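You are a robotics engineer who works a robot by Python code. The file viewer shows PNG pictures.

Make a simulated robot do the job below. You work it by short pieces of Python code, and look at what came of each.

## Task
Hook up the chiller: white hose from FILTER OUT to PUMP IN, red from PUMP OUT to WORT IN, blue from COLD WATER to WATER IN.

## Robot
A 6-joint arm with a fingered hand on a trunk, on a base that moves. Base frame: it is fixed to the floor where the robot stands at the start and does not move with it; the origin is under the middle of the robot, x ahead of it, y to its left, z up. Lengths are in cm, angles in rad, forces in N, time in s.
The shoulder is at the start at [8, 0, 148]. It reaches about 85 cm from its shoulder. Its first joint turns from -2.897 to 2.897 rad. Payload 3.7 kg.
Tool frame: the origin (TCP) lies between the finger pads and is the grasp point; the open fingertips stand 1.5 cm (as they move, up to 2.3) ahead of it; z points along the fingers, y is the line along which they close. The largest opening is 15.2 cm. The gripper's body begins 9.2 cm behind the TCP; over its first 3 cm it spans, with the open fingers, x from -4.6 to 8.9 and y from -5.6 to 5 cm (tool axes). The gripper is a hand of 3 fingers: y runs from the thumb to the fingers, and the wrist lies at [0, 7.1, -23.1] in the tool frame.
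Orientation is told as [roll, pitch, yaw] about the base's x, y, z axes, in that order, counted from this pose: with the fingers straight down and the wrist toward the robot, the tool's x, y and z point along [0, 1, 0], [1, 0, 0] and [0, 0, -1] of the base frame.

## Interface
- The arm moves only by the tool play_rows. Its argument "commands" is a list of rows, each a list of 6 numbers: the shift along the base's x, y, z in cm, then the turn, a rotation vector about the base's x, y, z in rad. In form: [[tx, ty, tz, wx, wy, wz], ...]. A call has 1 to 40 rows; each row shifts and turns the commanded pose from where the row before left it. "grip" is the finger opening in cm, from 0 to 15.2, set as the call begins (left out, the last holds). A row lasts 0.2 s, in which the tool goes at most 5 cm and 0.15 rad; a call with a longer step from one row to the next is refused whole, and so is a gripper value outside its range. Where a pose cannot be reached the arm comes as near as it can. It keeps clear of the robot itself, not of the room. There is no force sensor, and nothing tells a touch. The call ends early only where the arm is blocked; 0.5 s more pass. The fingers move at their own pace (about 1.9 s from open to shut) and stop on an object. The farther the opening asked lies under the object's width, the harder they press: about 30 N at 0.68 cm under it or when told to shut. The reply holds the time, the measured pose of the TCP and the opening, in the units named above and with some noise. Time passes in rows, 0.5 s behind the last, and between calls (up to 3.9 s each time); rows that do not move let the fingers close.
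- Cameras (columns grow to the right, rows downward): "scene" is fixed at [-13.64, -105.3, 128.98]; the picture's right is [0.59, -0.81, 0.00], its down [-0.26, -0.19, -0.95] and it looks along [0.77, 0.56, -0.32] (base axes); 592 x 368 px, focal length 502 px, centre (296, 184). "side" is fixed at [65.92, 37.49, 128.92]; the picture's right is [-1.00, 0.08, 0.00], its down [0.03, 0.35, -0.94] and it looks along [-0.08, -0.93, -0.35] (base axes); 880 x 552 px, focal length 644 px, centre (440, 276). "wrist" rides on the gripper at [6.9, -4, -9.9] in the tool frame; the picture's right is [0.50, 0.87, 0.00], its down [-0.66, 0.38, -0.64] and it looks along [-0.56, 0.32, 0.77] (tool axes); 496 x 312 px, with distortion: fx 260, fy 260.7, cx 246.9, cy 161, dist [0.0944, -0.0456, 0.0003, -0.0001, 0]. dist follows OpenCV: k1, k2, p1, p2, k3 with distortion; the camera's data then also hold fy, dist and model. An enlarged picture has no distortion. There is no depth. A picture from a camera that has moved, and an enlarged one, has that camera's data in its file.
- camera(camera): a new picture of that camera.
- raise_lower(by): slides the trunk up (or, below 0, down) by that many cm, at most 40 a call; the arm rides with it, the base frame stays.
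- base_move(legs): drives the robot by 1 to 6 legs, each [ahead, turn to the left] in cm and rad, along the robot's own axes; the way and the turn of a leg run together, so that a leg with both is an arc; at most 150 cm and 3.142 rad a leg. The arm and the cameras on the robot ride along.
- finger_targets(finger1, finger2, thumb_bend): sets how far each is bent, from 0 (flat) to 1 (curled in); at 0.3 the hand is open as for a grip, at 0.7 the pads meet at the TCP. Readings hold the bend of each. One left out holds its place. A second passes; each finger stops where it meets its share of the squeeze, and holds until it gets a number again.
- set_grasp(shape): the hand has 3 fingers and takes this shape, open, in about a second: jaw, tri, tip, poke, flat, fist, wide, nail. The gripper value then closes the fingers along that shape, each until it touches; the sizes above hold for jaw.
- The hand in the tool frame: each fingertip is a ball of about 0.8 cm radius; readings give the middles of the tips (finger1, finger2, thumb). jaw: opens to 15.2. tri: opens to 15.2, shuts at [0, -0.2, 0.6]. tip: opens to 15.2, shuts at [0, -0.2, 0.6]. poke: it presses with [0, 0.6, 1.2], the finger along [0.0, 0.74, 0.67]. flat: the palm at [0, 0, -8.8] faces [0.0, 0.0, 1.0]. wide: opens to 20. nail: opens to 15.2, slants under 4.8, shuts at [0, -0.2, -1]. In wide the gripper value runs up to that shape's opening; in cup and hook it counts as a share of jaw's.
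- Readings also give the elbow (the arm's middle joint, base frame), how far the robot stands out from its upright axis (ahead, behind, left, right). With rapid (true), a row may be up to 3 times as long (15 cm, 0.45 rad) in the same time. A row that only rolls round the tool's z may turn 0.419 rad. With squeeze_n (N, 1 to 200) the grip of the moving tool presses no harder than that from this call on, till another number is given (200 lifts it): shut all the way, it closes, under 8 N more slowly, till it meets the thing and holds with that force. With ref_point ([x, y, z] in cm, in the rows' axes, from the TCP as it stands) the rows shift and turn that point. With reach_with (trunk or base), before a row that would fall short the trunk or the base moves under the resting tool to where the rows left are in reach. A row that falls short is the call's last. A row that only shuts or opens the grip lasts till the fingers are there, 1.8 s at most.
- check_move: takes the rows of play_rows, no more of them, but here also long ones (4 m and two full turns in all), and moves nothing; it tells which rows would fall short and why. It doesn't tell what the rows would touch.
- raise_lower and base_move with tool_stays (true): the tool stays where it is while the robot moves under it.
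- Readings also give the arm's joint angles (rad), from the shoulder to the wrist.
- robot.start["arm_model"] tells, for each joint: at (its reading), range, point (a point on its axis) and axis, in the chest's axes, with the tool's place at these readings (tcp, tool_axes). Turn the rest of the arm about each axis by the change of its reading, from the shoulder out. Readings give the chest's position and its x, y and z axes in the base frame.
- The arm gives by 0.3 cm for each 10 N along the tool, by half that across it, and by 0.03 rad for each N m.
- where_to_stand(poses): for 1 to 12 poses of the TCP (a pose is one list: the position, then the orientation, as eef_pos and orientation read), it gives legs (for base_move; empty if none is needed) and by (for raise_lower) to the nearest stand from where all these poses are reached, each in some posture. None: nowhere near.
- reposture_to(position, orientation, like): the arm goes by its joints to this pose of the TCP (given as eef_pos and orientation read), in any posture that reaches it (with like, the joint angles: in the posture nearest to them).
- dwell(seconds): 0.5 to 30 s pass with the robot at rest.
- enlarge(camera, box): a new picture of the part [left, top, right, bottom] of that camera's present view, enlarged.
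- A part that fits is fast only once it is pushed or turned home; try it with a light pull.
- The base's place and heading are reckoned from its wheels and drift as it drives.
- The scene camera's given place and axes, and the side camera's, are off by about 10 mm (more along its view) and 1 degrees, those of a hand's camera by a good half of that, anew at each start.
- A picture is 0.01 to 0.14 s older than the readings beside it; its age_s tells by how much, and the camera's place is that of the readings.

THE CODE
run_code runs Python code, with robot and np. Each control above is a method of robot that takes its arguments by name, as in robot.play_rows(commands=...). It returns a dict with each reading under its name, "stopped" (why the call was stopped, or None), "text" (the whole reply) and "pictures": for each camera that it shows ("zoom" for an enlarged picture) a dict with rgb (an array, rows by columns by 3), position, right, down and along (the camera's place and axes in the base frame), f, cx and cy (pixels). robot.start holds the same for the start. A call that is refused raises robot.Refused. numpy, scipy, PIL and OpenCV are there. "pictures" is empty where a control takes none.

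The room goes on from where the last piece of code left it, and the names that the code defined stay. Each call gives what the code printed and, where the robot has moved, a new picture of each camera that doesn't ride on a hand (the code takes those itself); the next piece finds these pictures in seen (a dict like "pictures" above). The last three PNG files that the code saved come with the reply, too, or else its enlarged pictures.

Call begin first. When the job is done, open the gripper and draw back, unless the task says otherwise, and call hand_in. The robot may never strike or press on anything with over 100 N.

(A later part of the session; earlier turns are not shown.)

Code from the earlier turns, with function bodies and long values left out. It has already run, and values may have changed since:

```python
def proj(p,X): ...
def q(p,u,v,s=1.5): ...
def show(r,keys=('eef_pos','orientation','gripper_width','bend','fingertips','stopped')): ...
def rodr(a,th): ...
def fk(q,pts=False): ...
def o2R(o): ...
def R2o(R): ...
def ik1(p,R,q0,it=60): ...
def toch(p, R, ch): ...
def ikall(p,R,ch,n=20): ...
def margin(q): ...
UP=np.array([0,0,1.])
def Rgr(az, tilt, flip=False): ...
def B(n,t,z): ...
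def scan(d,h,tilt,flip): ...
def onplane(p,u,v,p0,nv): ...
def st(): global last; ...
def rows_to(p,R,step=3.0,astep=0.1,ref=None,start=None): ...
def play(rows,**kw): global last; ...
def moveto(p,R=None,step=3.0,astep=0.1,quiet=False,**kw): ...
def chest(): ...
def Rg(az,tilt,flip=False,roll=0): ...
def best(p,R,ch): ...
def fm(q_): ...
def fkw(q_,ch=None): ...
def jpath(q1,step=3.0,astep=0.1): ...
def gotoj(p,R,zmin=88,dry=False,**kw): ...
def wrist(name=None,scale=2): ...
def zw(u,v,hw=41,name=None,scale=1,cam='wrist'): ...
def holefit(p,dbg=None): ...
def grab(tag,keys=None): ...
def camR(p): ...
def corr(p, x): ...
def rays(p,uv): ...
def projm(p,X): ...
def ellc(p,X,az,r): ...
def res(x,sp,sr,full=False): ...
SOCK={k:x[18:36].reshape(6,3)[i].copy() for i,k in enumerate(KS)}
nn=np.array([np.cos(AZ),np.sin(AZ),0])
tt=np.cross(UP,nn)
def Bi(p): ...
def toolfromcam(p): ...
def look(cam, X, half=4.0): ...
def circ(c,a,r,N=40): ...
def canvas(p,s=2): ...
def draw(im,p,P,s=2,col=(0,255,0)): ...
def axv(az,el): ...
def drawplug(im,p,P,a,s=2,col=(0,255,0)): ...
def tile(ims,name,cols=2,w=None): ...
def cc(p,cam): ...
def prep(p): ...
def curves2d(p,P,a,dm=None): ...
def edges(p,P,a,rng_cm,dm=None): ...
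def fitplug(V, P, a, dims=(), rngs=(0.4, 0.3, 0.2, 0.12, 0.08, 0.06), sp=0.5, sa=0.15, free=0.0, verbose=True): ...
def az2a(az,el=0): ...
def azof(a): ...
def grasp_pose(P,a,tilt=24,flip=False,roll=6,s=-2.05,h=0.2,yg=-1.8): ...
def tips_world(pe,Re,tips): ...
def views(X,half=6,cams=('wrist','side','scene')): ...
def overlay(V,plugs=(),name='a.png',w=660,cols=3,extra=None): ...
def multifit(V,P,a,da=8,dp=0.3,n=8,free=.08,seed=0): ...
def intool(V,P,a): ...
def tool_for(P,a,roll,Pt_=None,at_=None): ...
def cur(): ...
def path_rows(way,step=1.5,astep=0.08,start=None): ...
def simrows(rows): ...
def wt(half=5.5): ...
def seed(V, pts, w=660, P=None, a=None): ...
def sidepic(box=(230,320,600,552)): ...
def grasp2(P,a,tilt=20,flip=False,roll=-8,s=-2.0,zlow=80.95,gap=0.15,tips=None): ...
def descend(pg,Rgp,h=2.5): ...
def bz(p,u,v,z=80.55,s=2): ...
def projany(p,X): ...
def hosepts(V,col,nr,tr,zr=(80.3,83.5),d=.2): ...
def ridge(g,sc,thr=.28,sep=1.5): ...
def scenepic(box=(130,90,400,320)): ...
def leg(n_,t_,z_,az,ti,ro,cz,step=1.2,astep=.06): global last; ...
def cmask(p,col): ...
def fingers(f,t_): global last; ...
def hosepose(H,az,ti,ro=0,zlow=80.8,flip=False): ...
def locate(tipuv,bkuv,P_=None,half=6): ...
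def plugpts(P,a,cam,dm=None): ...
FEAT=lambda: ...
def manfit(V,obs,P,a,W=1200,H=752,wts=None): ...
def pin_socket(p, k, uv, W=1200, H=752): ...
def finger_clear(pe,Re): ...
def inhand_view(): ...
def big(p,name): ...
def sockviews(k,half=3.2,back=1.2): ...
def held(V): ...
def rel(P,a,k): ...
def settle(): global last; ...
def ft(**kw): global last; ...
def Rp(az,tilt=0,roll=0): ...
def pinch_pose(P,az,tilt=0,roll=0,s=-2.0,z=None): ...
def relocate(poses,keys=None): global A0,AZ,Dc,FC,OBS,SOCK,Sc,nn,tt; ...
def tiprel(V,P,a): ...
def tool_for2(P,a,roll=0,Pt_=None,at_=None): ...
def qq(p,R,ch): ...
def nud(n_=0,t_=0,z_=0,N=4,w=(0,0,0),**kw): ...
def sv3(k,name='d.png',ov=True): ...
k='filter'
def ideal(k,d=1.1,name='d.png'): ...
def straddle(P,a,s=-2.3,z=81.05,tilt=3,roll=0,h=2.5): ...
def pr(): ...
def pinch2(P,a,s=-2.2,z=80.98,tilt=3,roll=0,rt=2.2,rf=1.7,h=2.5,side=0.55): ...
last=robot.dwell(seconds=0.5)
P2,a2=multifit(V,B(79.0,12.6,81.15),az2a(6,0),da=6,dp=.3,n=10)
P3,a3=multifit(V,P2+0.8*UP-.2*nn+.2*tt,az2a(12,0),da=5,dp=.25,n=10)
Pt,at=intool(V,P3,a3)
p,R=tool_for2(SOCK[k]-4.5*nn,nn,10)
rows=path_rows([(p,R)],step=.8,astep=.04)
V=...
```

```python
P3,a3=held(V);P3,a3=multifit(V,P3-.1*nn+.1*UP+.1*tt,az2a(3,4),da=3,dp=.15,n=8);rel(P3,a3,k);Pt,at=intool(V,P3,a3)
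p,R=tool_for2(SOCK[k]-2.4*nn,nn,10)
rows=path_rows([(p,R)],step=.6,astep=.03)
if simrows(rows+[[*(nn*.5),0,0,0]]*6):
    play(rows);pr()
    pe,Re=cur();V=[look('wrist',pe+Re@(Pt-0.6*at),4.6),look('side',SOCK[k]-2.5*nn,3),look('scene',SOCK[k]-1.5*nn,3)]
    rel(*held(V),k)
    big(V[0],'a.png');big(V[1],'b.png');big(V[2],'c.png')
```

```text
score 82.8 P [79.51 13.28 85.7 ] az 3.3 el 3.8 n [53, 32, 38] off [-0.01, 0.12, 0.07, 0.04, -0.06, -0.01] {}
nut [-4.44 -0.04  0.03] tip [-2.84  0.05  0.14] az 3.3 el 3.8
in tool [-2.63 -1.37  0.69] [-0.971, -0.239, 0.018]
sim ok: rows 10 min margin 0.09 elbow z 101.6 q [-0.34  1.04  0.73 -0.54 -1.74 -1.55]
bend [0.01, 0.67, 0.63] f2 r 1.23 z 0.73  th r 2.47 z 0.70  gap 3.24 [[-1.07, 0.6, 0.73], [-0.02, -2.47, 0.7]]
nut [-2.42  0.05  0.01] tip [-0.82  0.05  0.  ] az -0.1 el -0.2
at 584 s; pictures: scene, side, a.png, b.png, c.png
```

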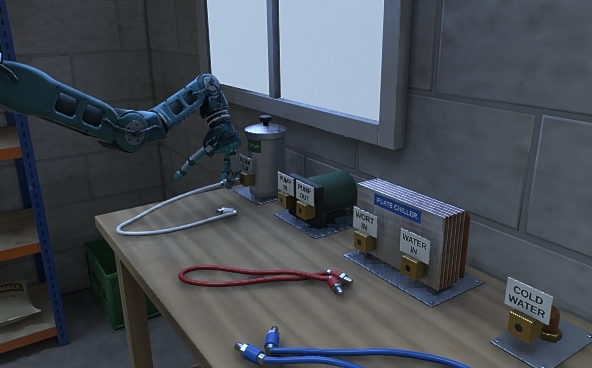

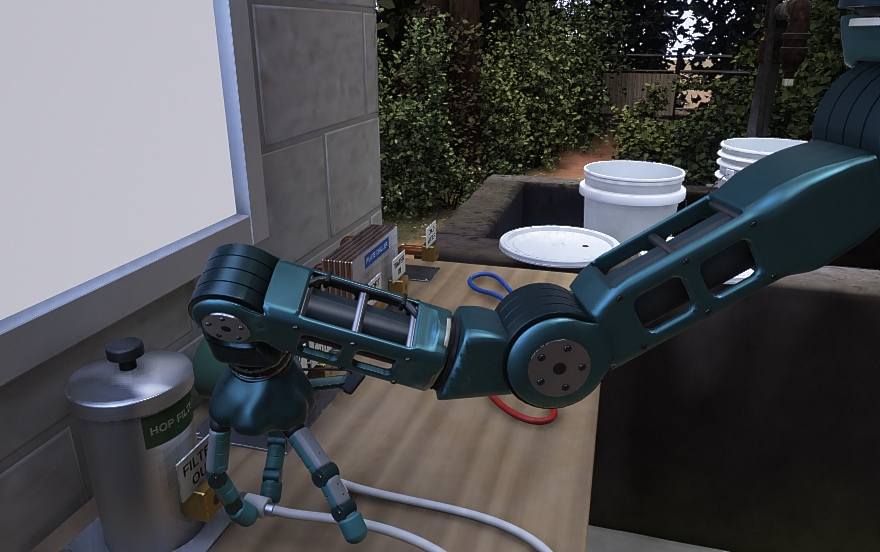

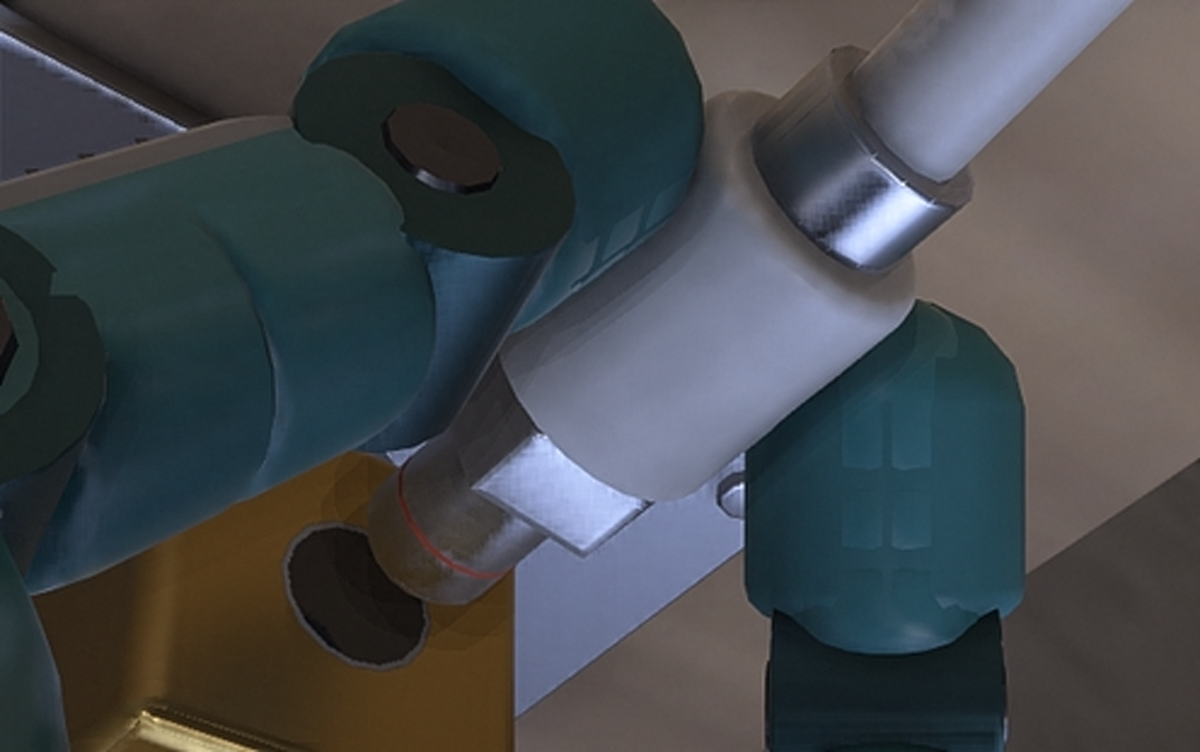

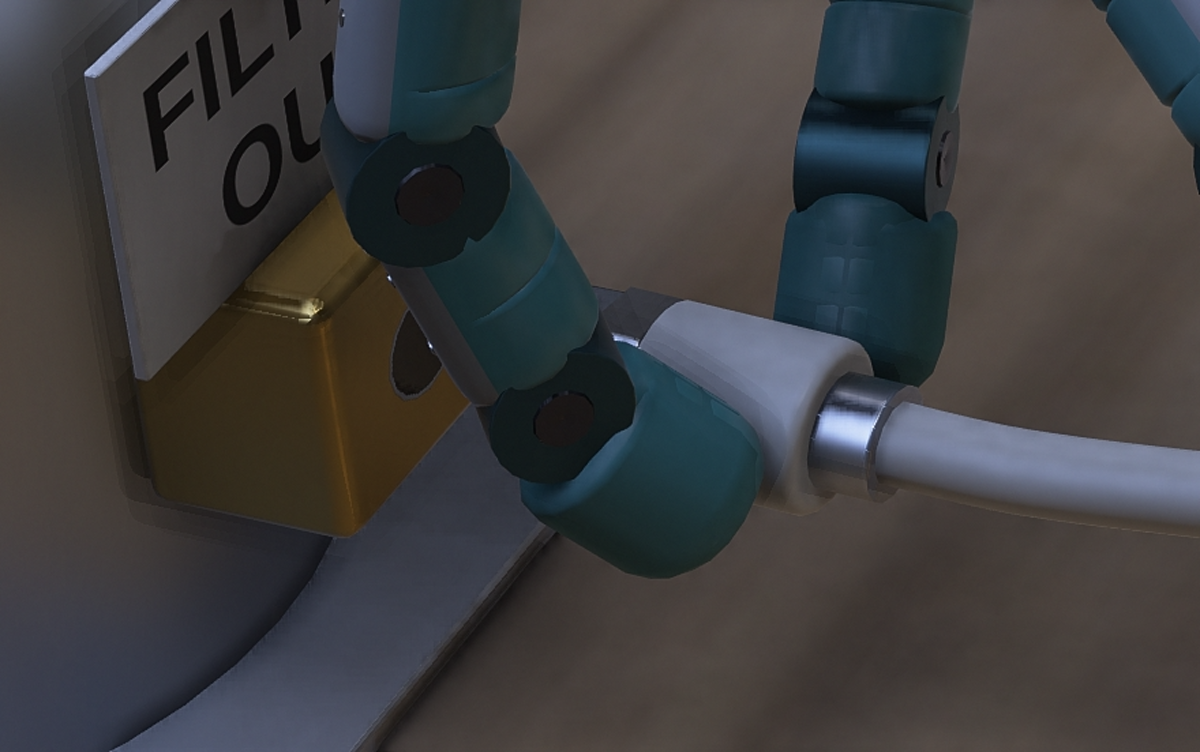

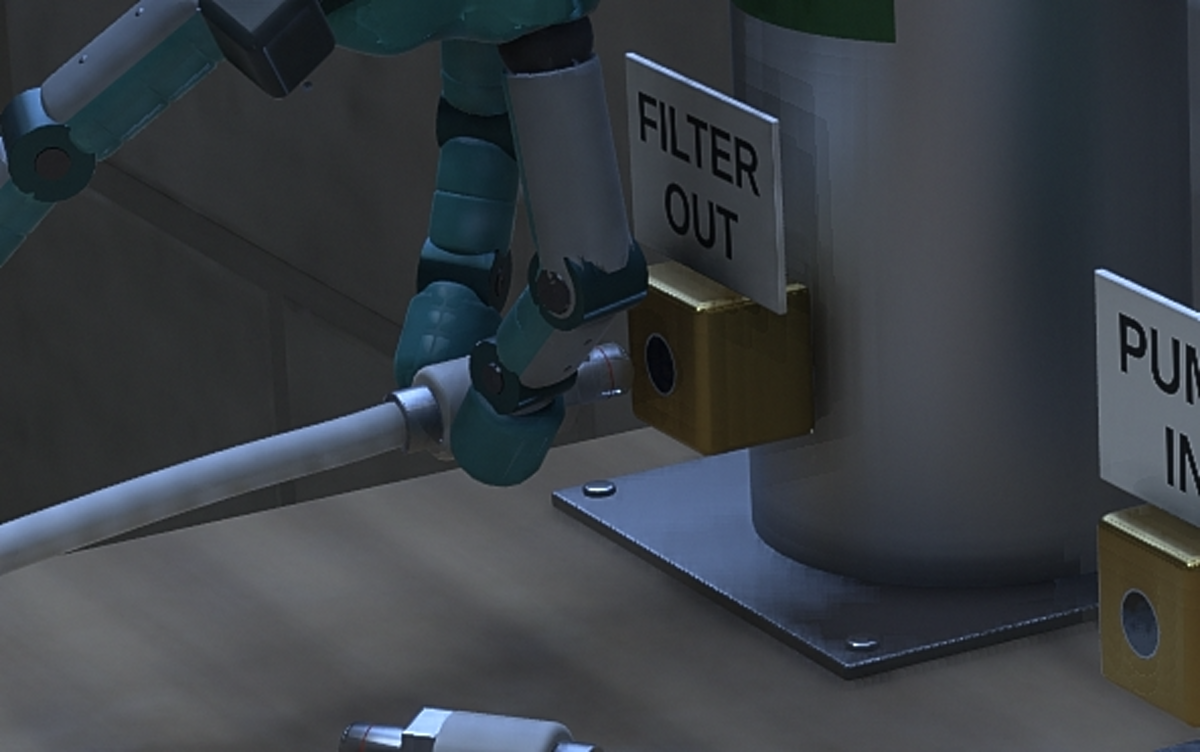

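```python
pin_socket(V[0],k,(357,596));pin_socket(V[2],k,(660,364))
obs=[(0,'S',[(690,492),(790,415),(895,328),(712,97)]),(0,'F',[(775,105),(825,57),(900,260),(960,208)]),(0,'Pn',[(430,443),(395,475),(500,582),(540,545)]),(0,'ring',[(402,475),(410,522),(450,563),(495,576)]),(0,'fb',[(836,55),(872,155),(925,200)]),(0,'sf',[(500,358),(540,432),(640,498)]),(0,'fj',[(752,145),(790,222),(850,268)]),
(1,'S',[(700,302),(770,320),(840,337),(790,513)]),(1,'F',[(865,374),(905,385),(830,490),(870,500)]),(1,'sf',[(678,303),(643,338)]),(1,'fb',[(900,393),(872,440),(868,488)]),(1,'fj',[(842,380),(815,420),(808,465)]),
(2,'S',[(430,366),(465,357)]),(2,'F',[(395,393),(420,387),(415,451)]),(2,'fb',[(393,398),(406,420),(410,445)]),(2,'ring',[(608,355),(611,380)]),(2,'Pn',[(600,346),(605,398)])]
for w in ([1,0,0],[1,1,0],[1,0,1],[1,1,1]):
    P3,a3=manfit(V,obs,*held(V),wts=w);rel(P3,a3,k)
overlay(V,[(P3,a3)],'b.png',extra=[circ(SOCK[k],nn,.73)],w=880,cols=2)
```

```text
socket off cm [-0.    0.22]
socket off cm [-0.   -0.01]
man [81.86 13.57 85.37] az -1.7 el 3.6 rms 0.011 [0.016, 0.0, 0.0]
nut [-2.09  0.26 -0.3 ] tip [-0.5   0.21 -0.2 ] az -1.7 el 3.6
man [81.47 13.34 85.69] az 0.3 el 1.6 rms 0.052 [0.051, 0.071, 0.0]
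nut [-2.48  0.02  0.02] tip [-0.88  0.03  0.07] az 0.3 el 1.6
man [81.57 13.38 85.65] az -0.5 el 2.1 rms 0.044 [0.031, 0.0, 0.081]
nut [-2.38  0.06 -0.02] tip [-0.78  0.05  0.04] az -0.5 el 2.1
man [81.45 13.32 85.72] az -0.1 el 2.5 rms 0.060 [0.072, 0.052, 0.056]
nut [-2.51 -0.    0.05] tip [-0.91 -0.01  0.12] az -0.1 el 2.5
at 584 s; pictures: b.png
```

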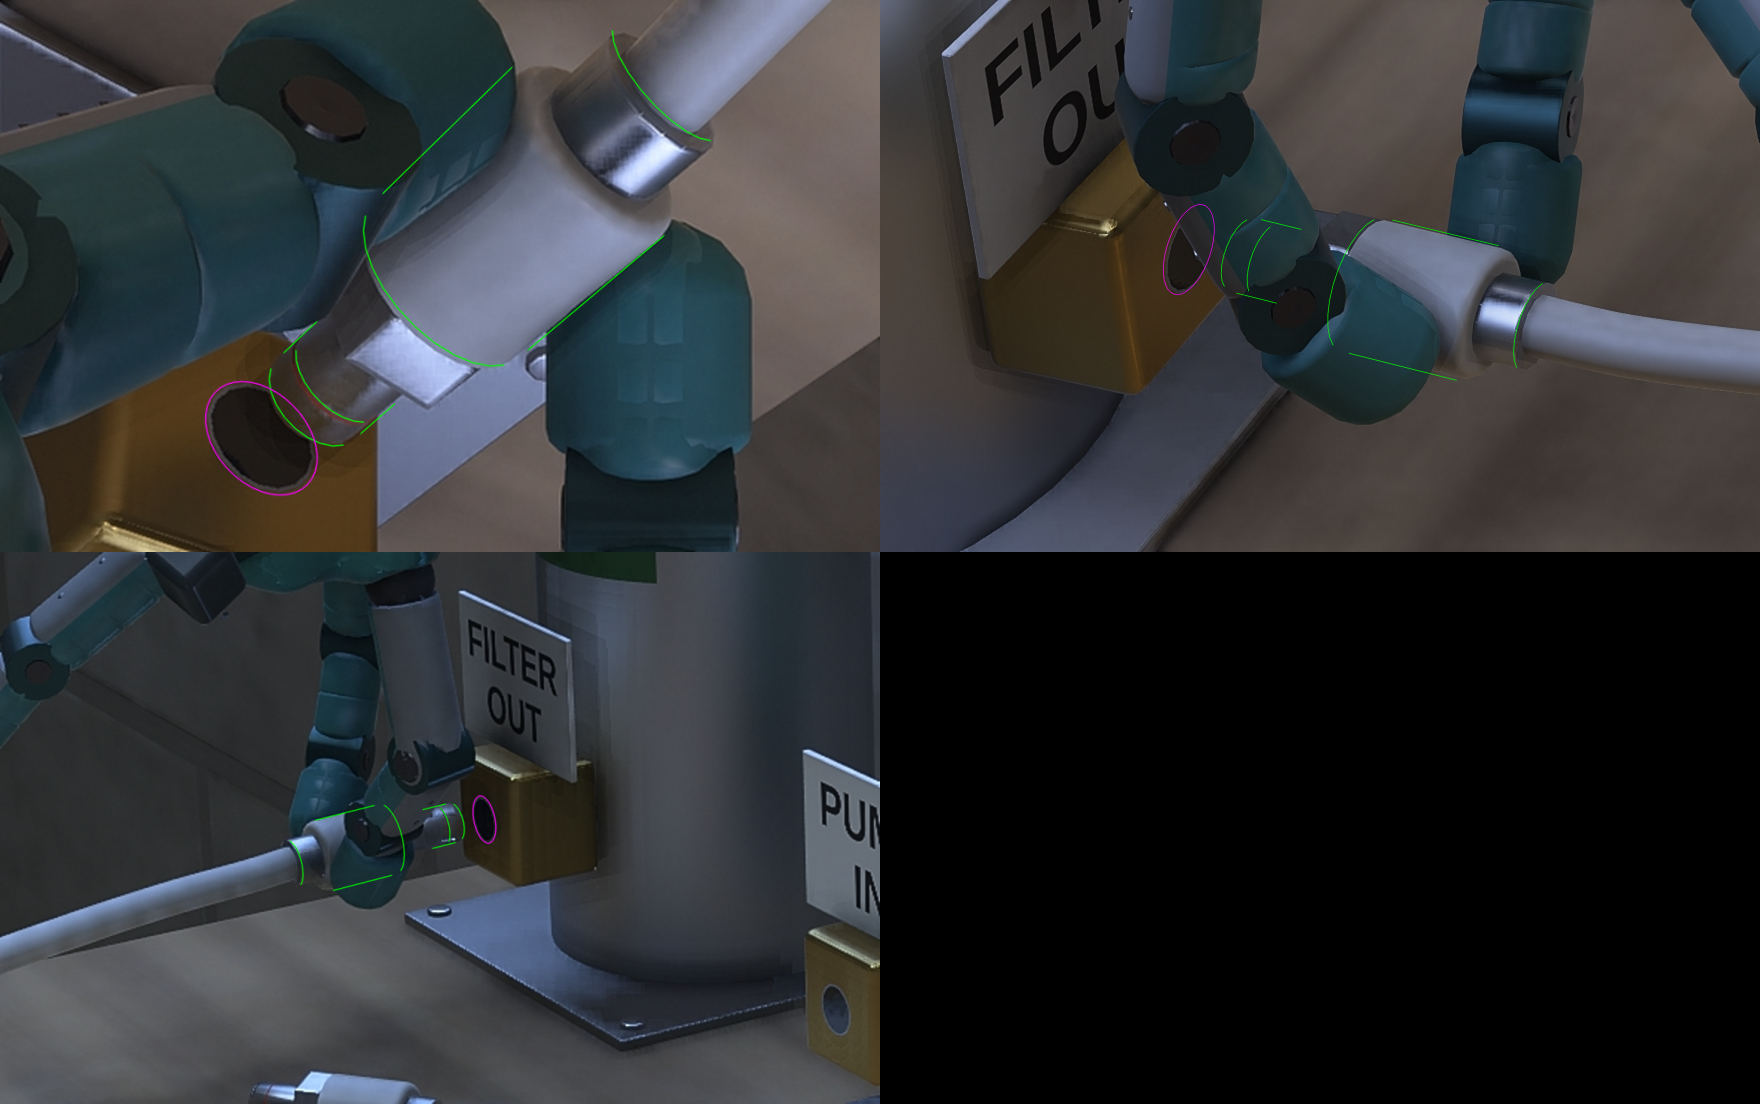

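```python
Pt,at=intool(V,P3,a3)
def wv(k,name='d.png',d=None):
    Vb=[look('wrist',SOCK[k]-1.6*nn,4.2),look('side',SOCK[k]-2.2*nn,3),look('scene',SOCK[k]-1.5*nn,3)]
    overlay(Vb,[] if d is None else [(SOCK[k]-d*nn,nn)],name,w=880,cols=2);pr();print('tcp',Bi(Vb[0]['tool'][0]),Bi(st()[0]));return Vb
print('tcp',Bi(V[0]['tool'][0]),Bi(st()[0]))
nud(0.4,0,-0.06,2);nud(0.95,0,0.03,6)
Vb=wv(k)
```

```text
in tool [-2.53 -1.4   0.63] [-0.973, -0.231, -0.028]
tcp [78.65 13.96 86.43] [78.66 13.98 86.45]
bend [0.01, 0.7, 0.61] f2 r 0.84 z 0.58  th r 2.80 z 0.72  gap 3.29 [[-0.74, 0.4, 0.58], [0.0, -2.8, 0.72]]
tcp [80.01 13.81 86.38] [80.06 13.86 86.28]
at 587 s; pictures: scene, side, d.png
```

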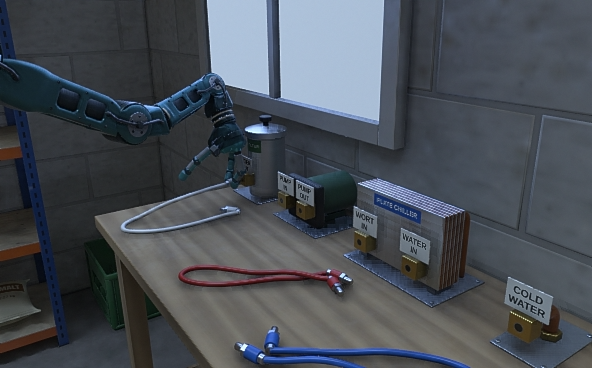

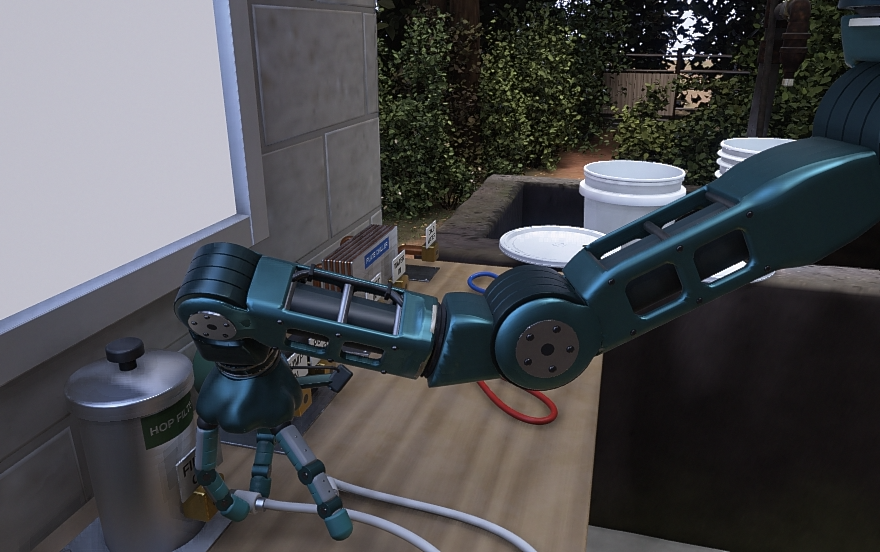

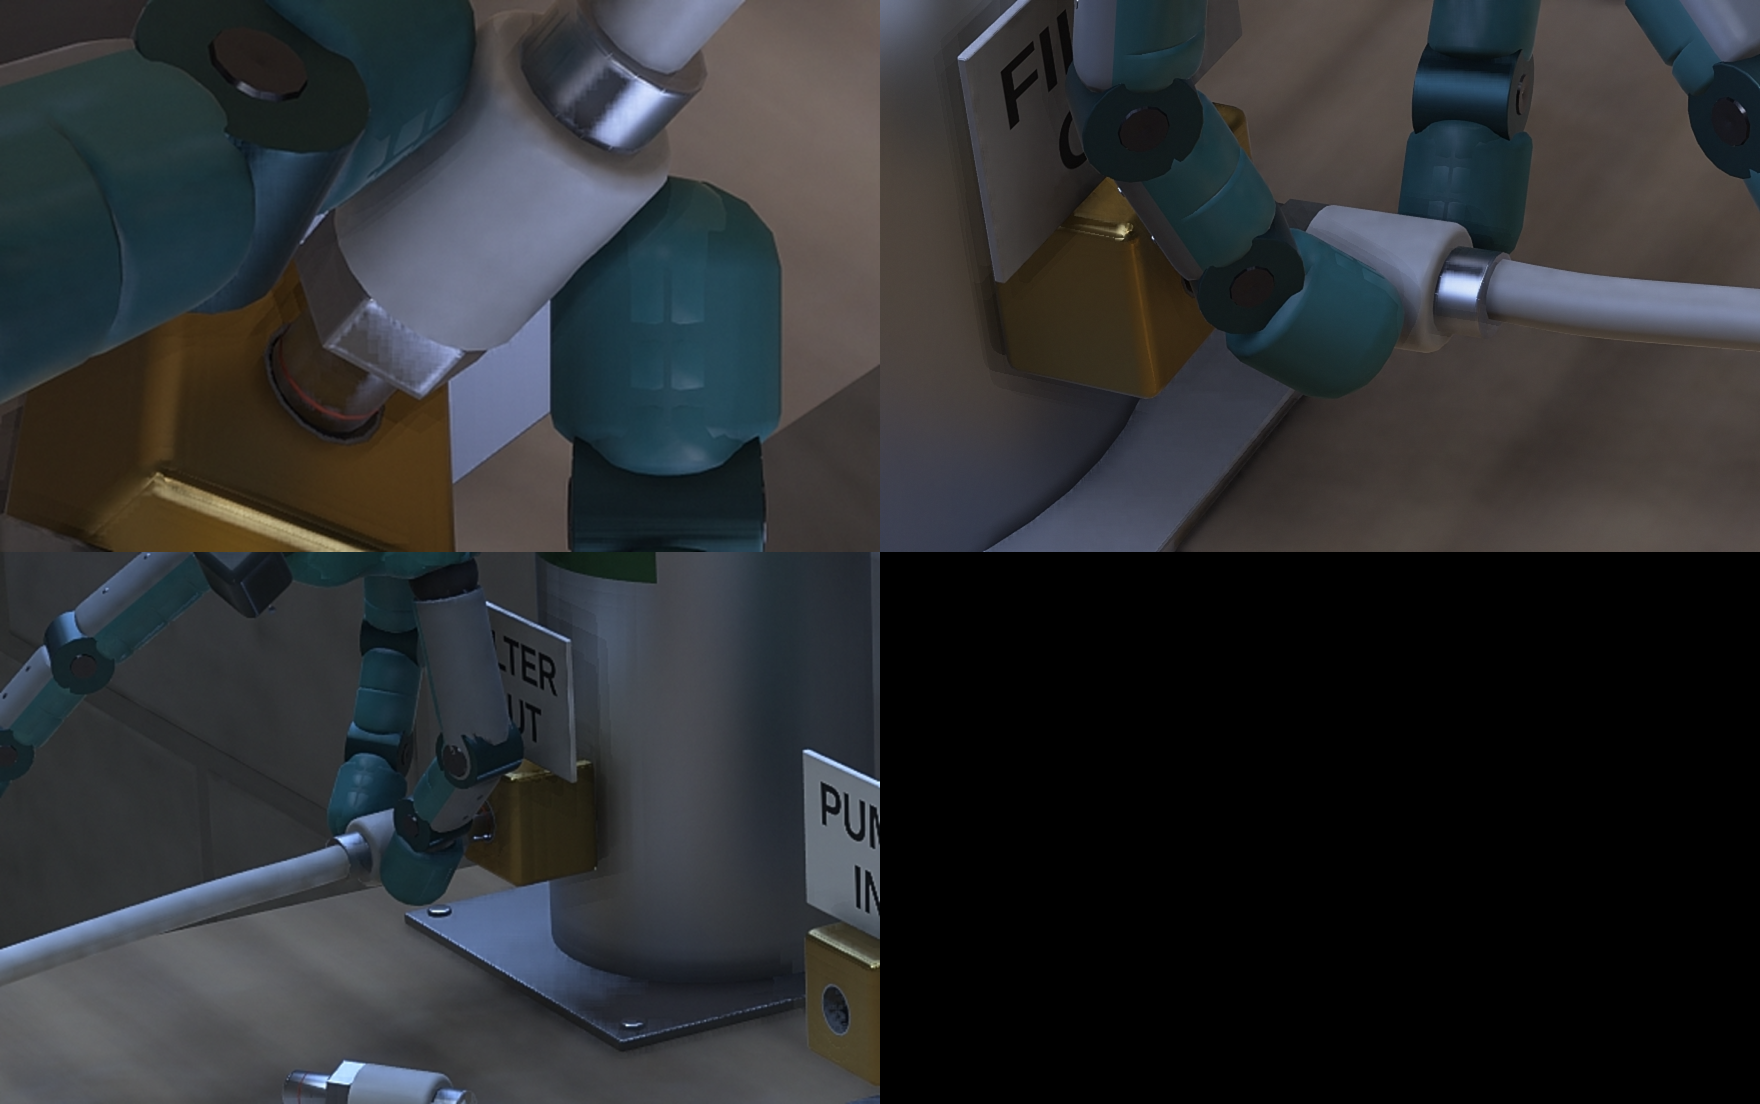

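```python
P3,a3=multifit(Vb,SOCK[k]-1.15*az2a(7,1),az2a(7,1),da=3,dp=.1,n=8);rel(P3,a3,k);tiprel(Vb,P3,a3)
overlay(Vb,[(SOCK[k]-1.15*nn,nn)],'c.png',w=880,cols=2)
overlay(Vb,[(P3,a3)],'d.png',w=880,cols=2)
```

```text
score 85.6 P [82.98 13.25 85.64] az 5.1 el 1.6 n [58, 17, 28] off [-0.02, 0.03, 0.05, 0.01, -0.05, -0.02] {}
nut [-0.97 -0.07 -0.03] tip [0.62 0.07 0.01] az 5.1 el 1.6
  s -13.54 lat 4.73 up 2.78  r 5.49
  s -2.21 lat 1.42 up 0.34  r 1.46
  s -2.48 lat -1.78 up -0.35  r 1.82
at 587 s; pictures: c.png, d.png
```

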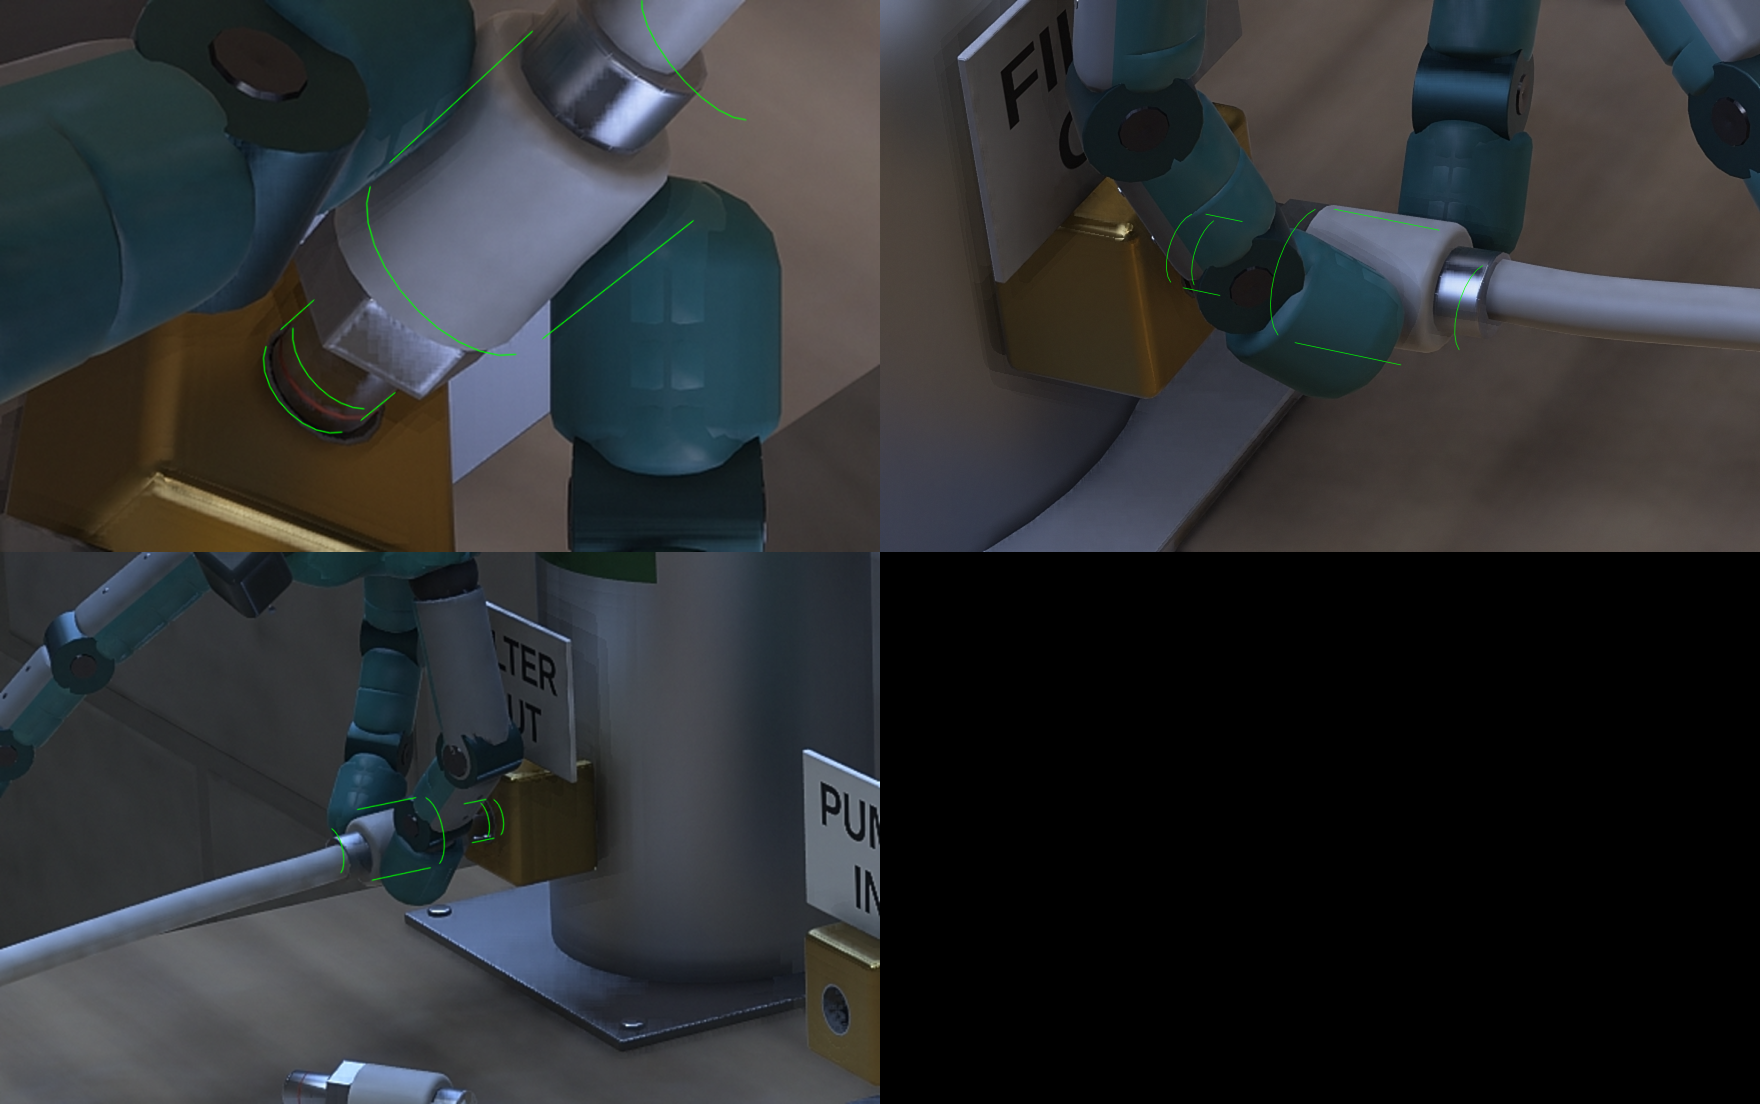

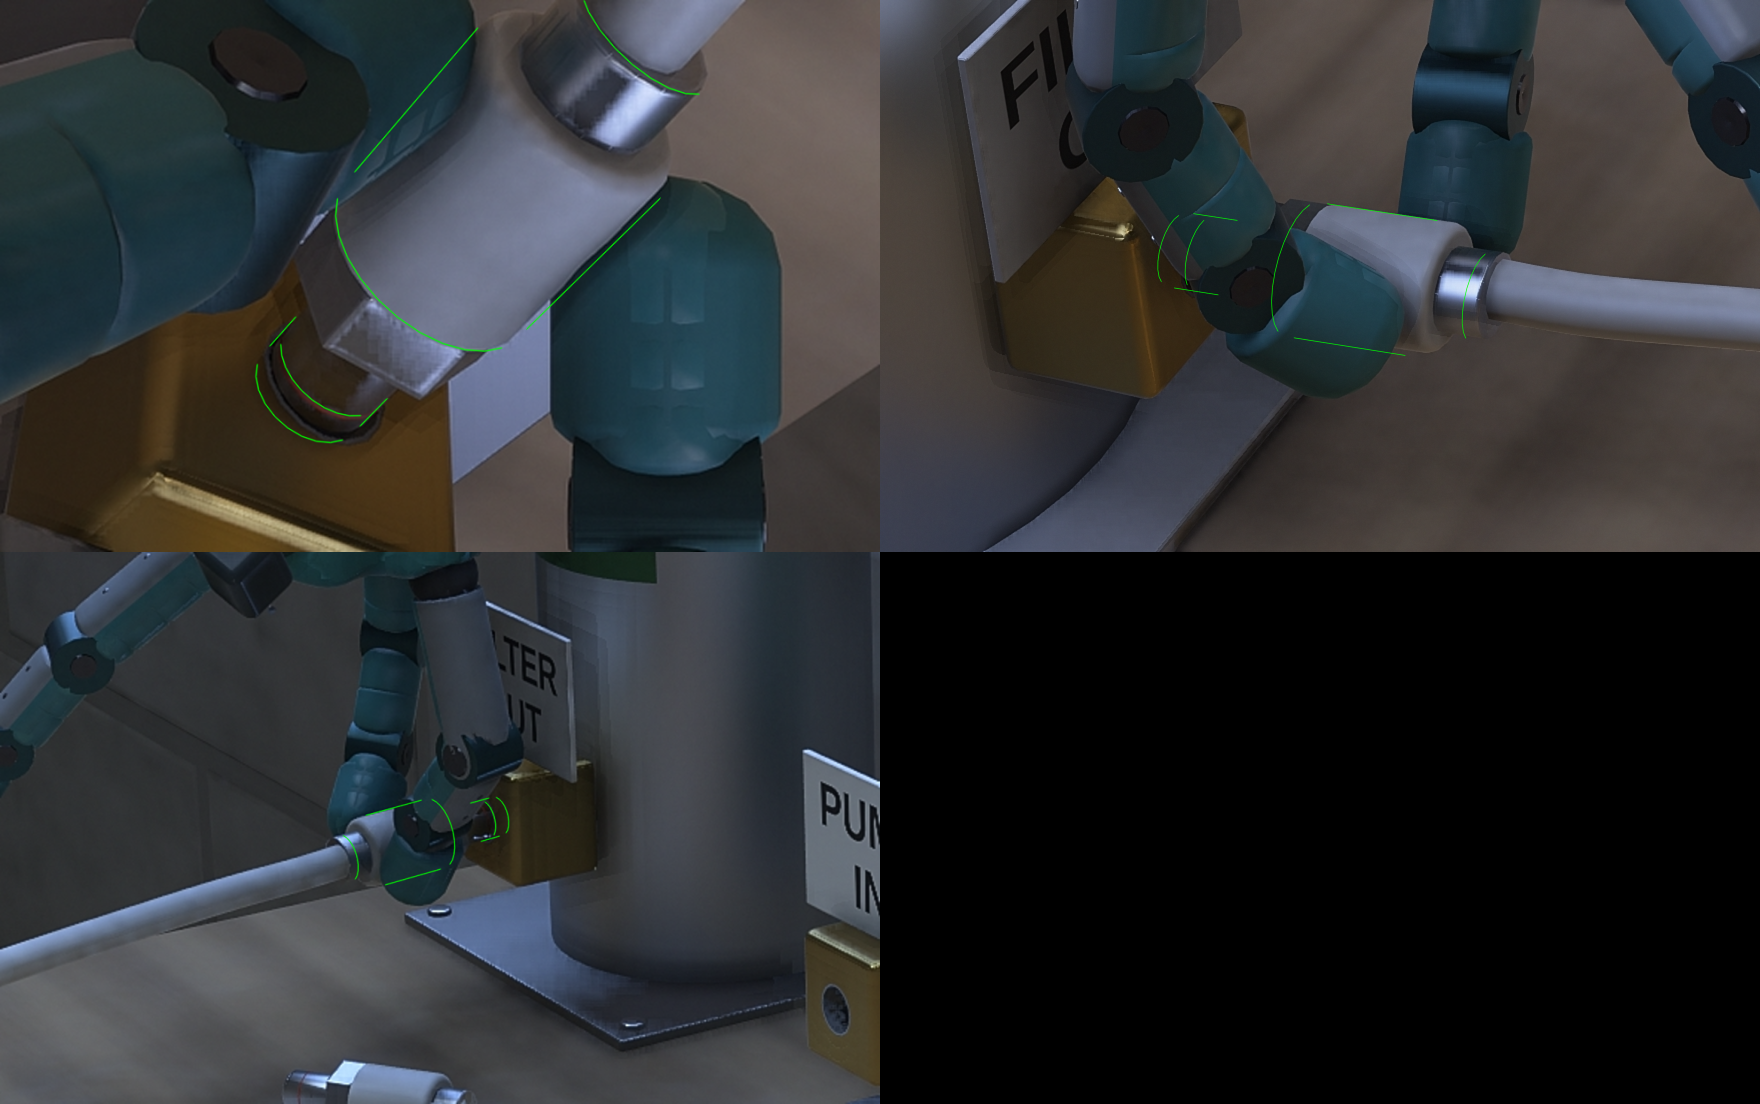

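```python
pe=Vb[0]['tool'][0]
nud(0,0,0,4,w=np.radians(-5.5)*UP+np.radians(1.5)*tt,ref_point=[float(x) for x in SOCK[k]+.2*nn-pe])
Vb=wv(k,'c.png',1.15)
nud(0.5,0,0,5);Vb=wv(k,'d.png',0.65)
```

```text
bend [0.01, 0.69, 0.62] f2 r 1.00 z 0.61  th r 2.45 z 0.71  gap 3.08 [[-0.87, 0.5, 0.61], [0.0, -2.45, 0.71]]
tcp [80.15 14.27 86.48] [80.12 14.28 86.46]
bend [0.01, 0.71, 0.61] f2 r 0.77 z 0.56  th r 2.84 z 0.66  gap 3.30 [[-0.66, 0.4, 0.56], [-0.05, -2.84, 0.66]]
tcp [80.44 14.2  86.38] [80.46 14.2  86.53]
at 590 s; pictures: scene, side, c.png, d.png
```

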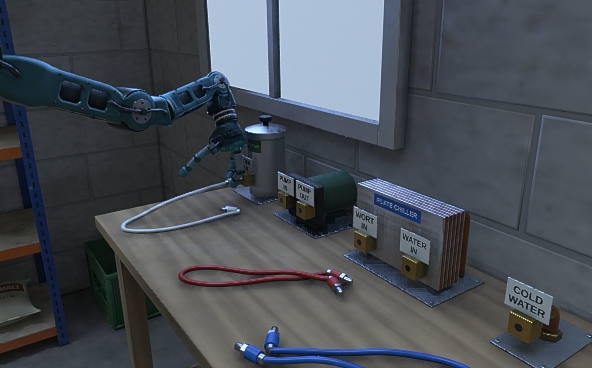

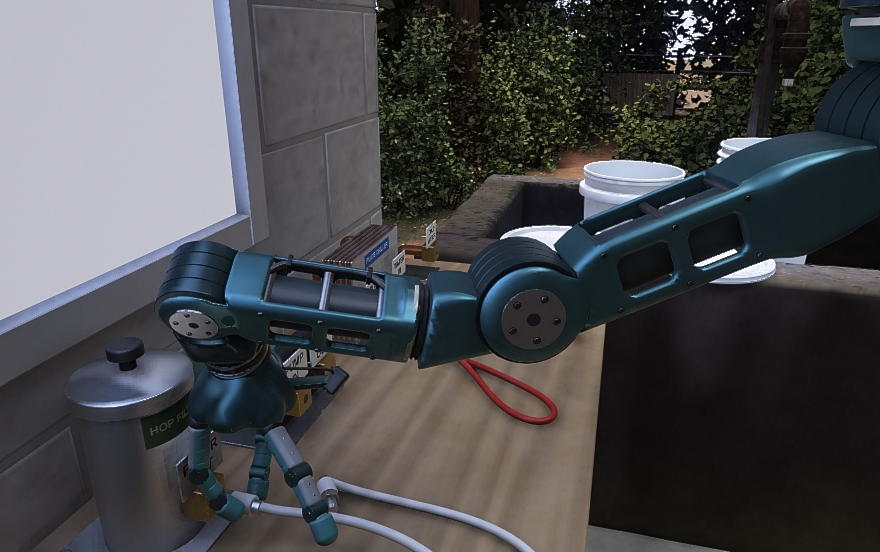

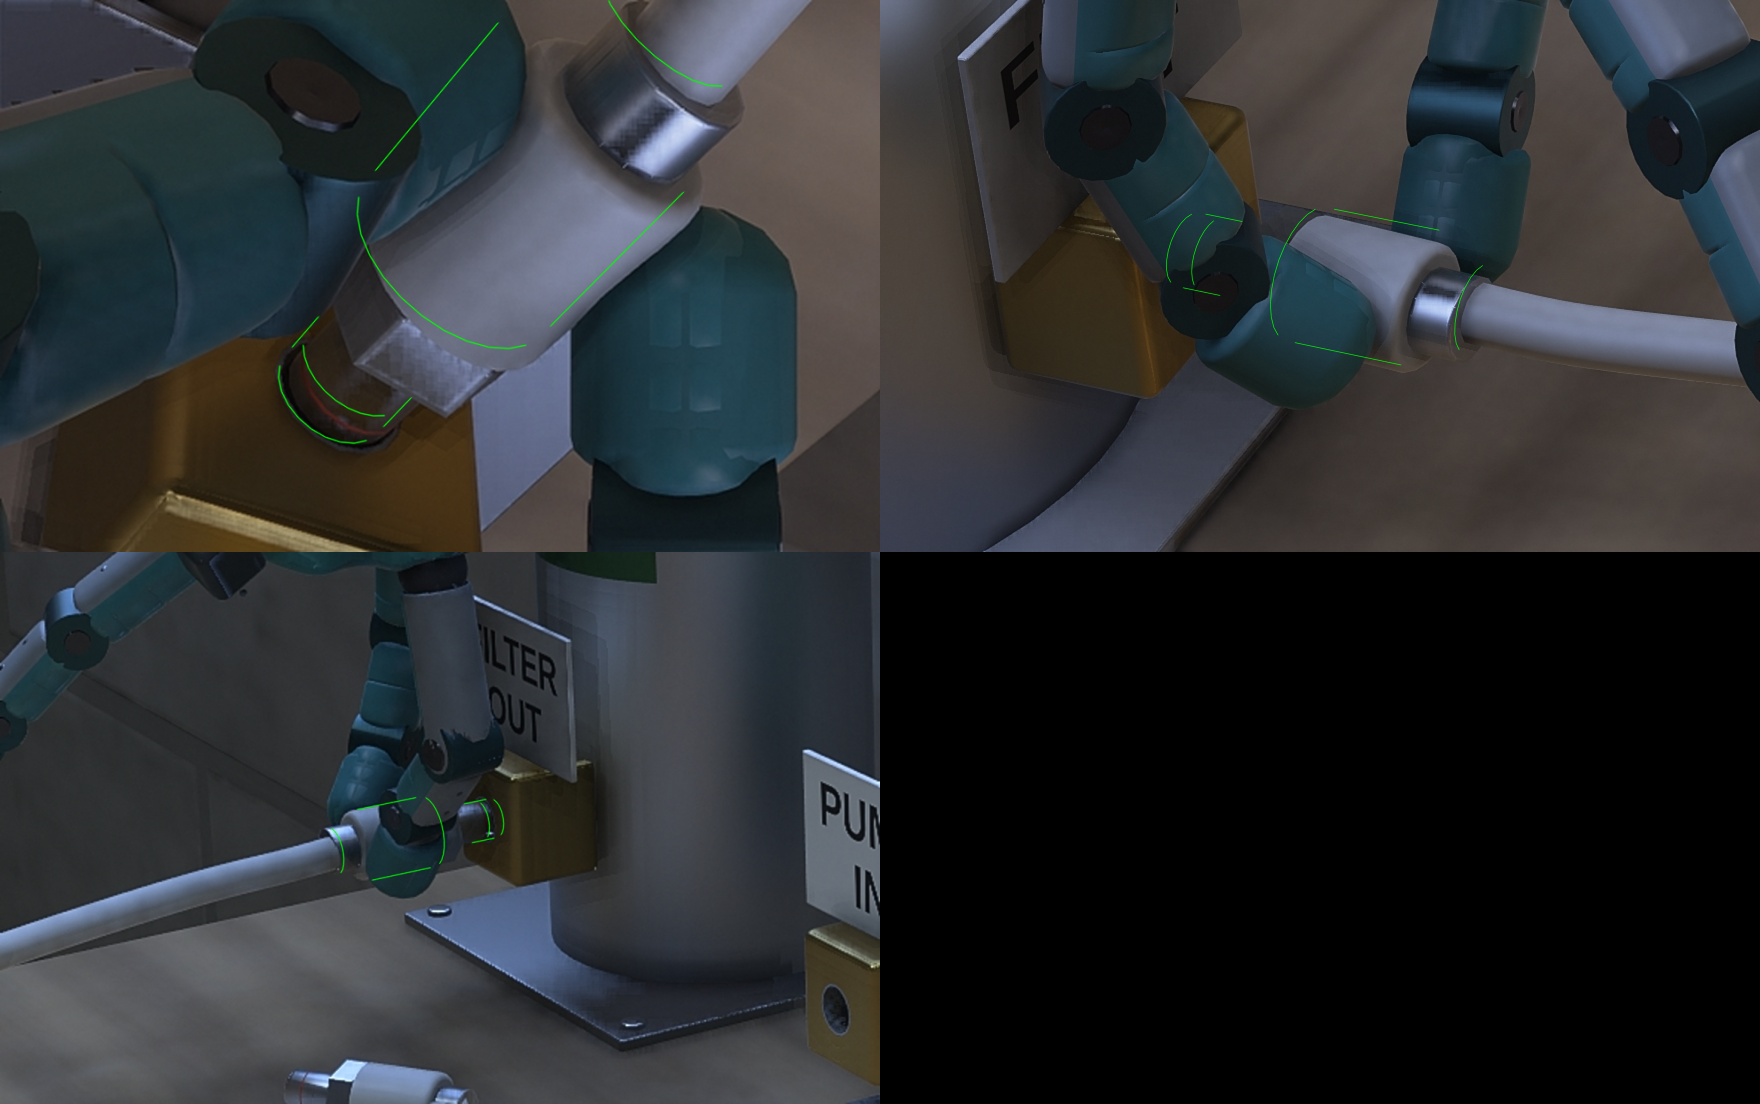

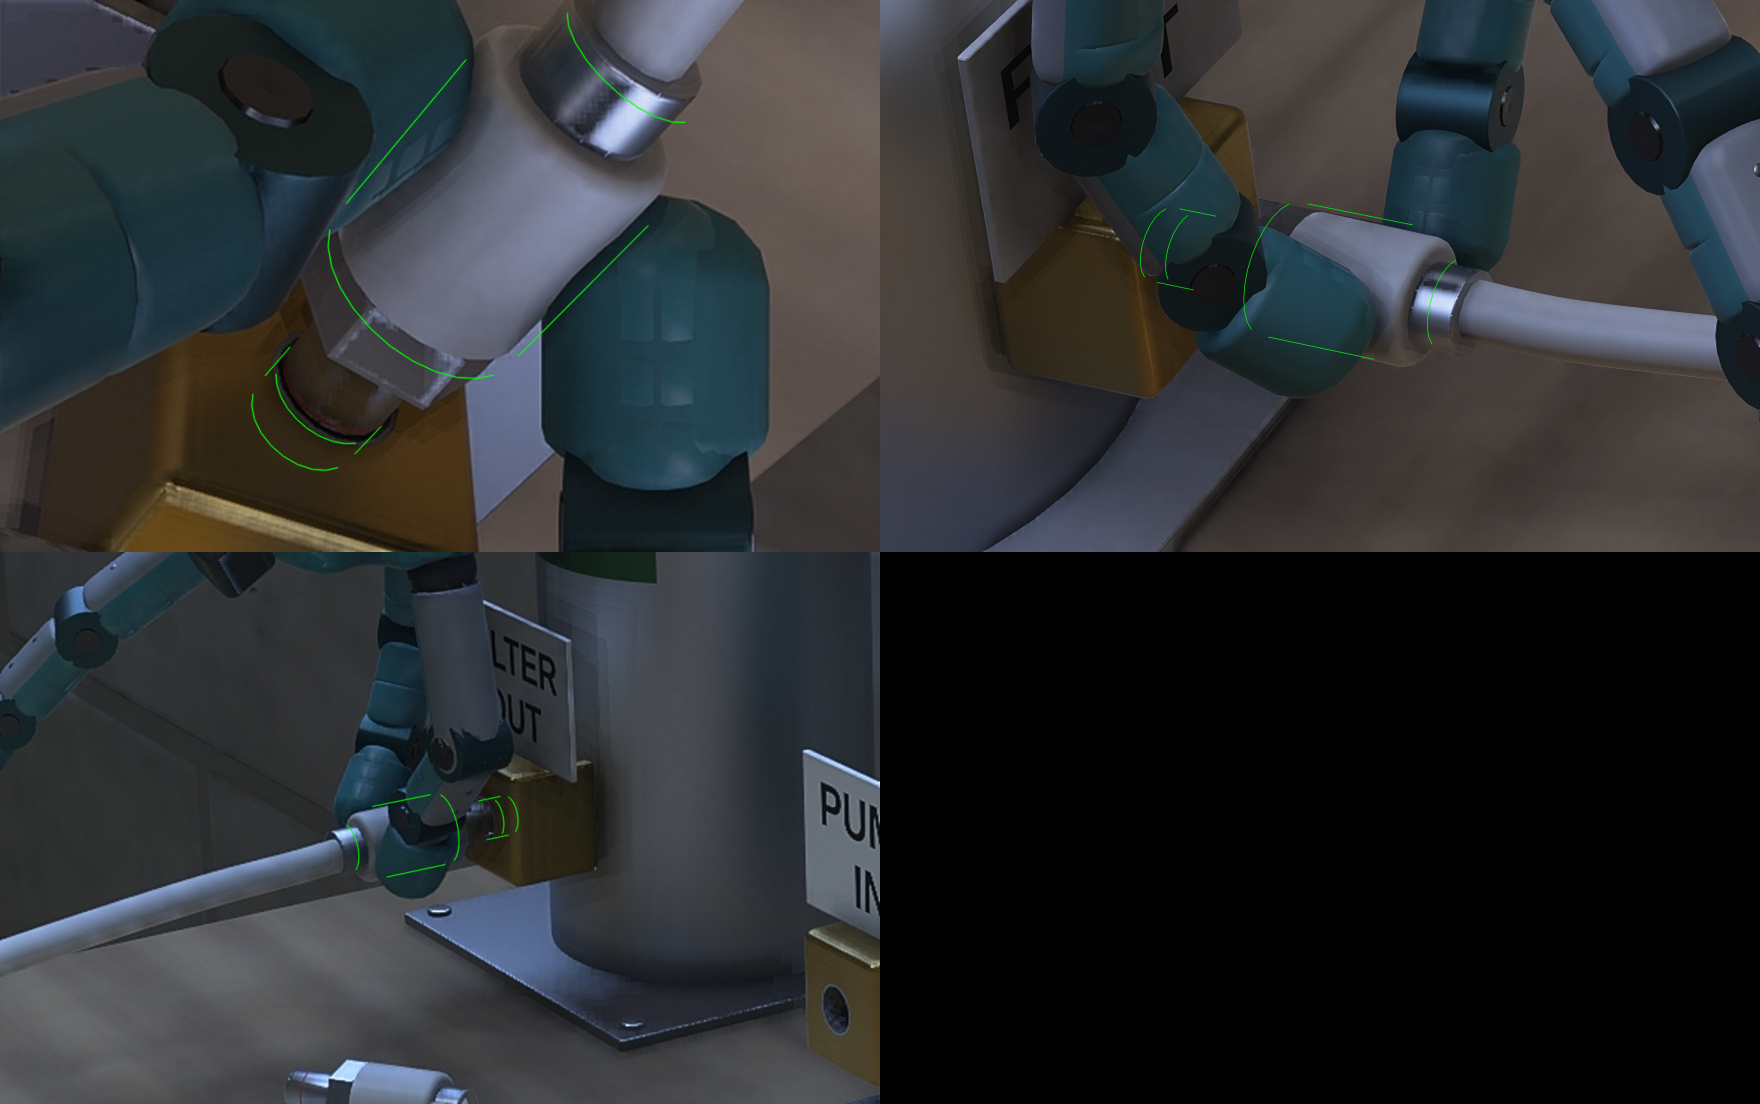

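```python
print(last['joint angles']);print(robot.check_move(commands=[[*(nn*1.5),0,0,0]])['text'][:400])
nud(0.5,0,0,5);Vb=wv(k,'d.png',0.65);print(last['joint angles'],last['chest position'])
```

```text
[-0.351, 1.045, 0.0, 0.717, -0.538, -1.824, -1.473]
every row is in reach
fingertips at the last pose, as now bent (base frame): [[73.3, -8.0, 88.5], [82.6, -15.1, 86.1], [81.3, -18.0, 85.3]]
bend [0.01, 0.71, 0.61] f2 r 0.82 z 0.56  th r 2.66 z 0.70  gap 3.17 [[-0.7, 0.43, 0.56], [0.01, -2.66, 0.7]]
tcp [81.02 14.23 86.46] [80.88 14.39 86.37]
[-0.347, 1.068, 0.0, 0.665, -0.534, -1.794, -1.459] [15.3, -8.44, 122.85]
at 591 s; pictures: scene, side, d.png
```

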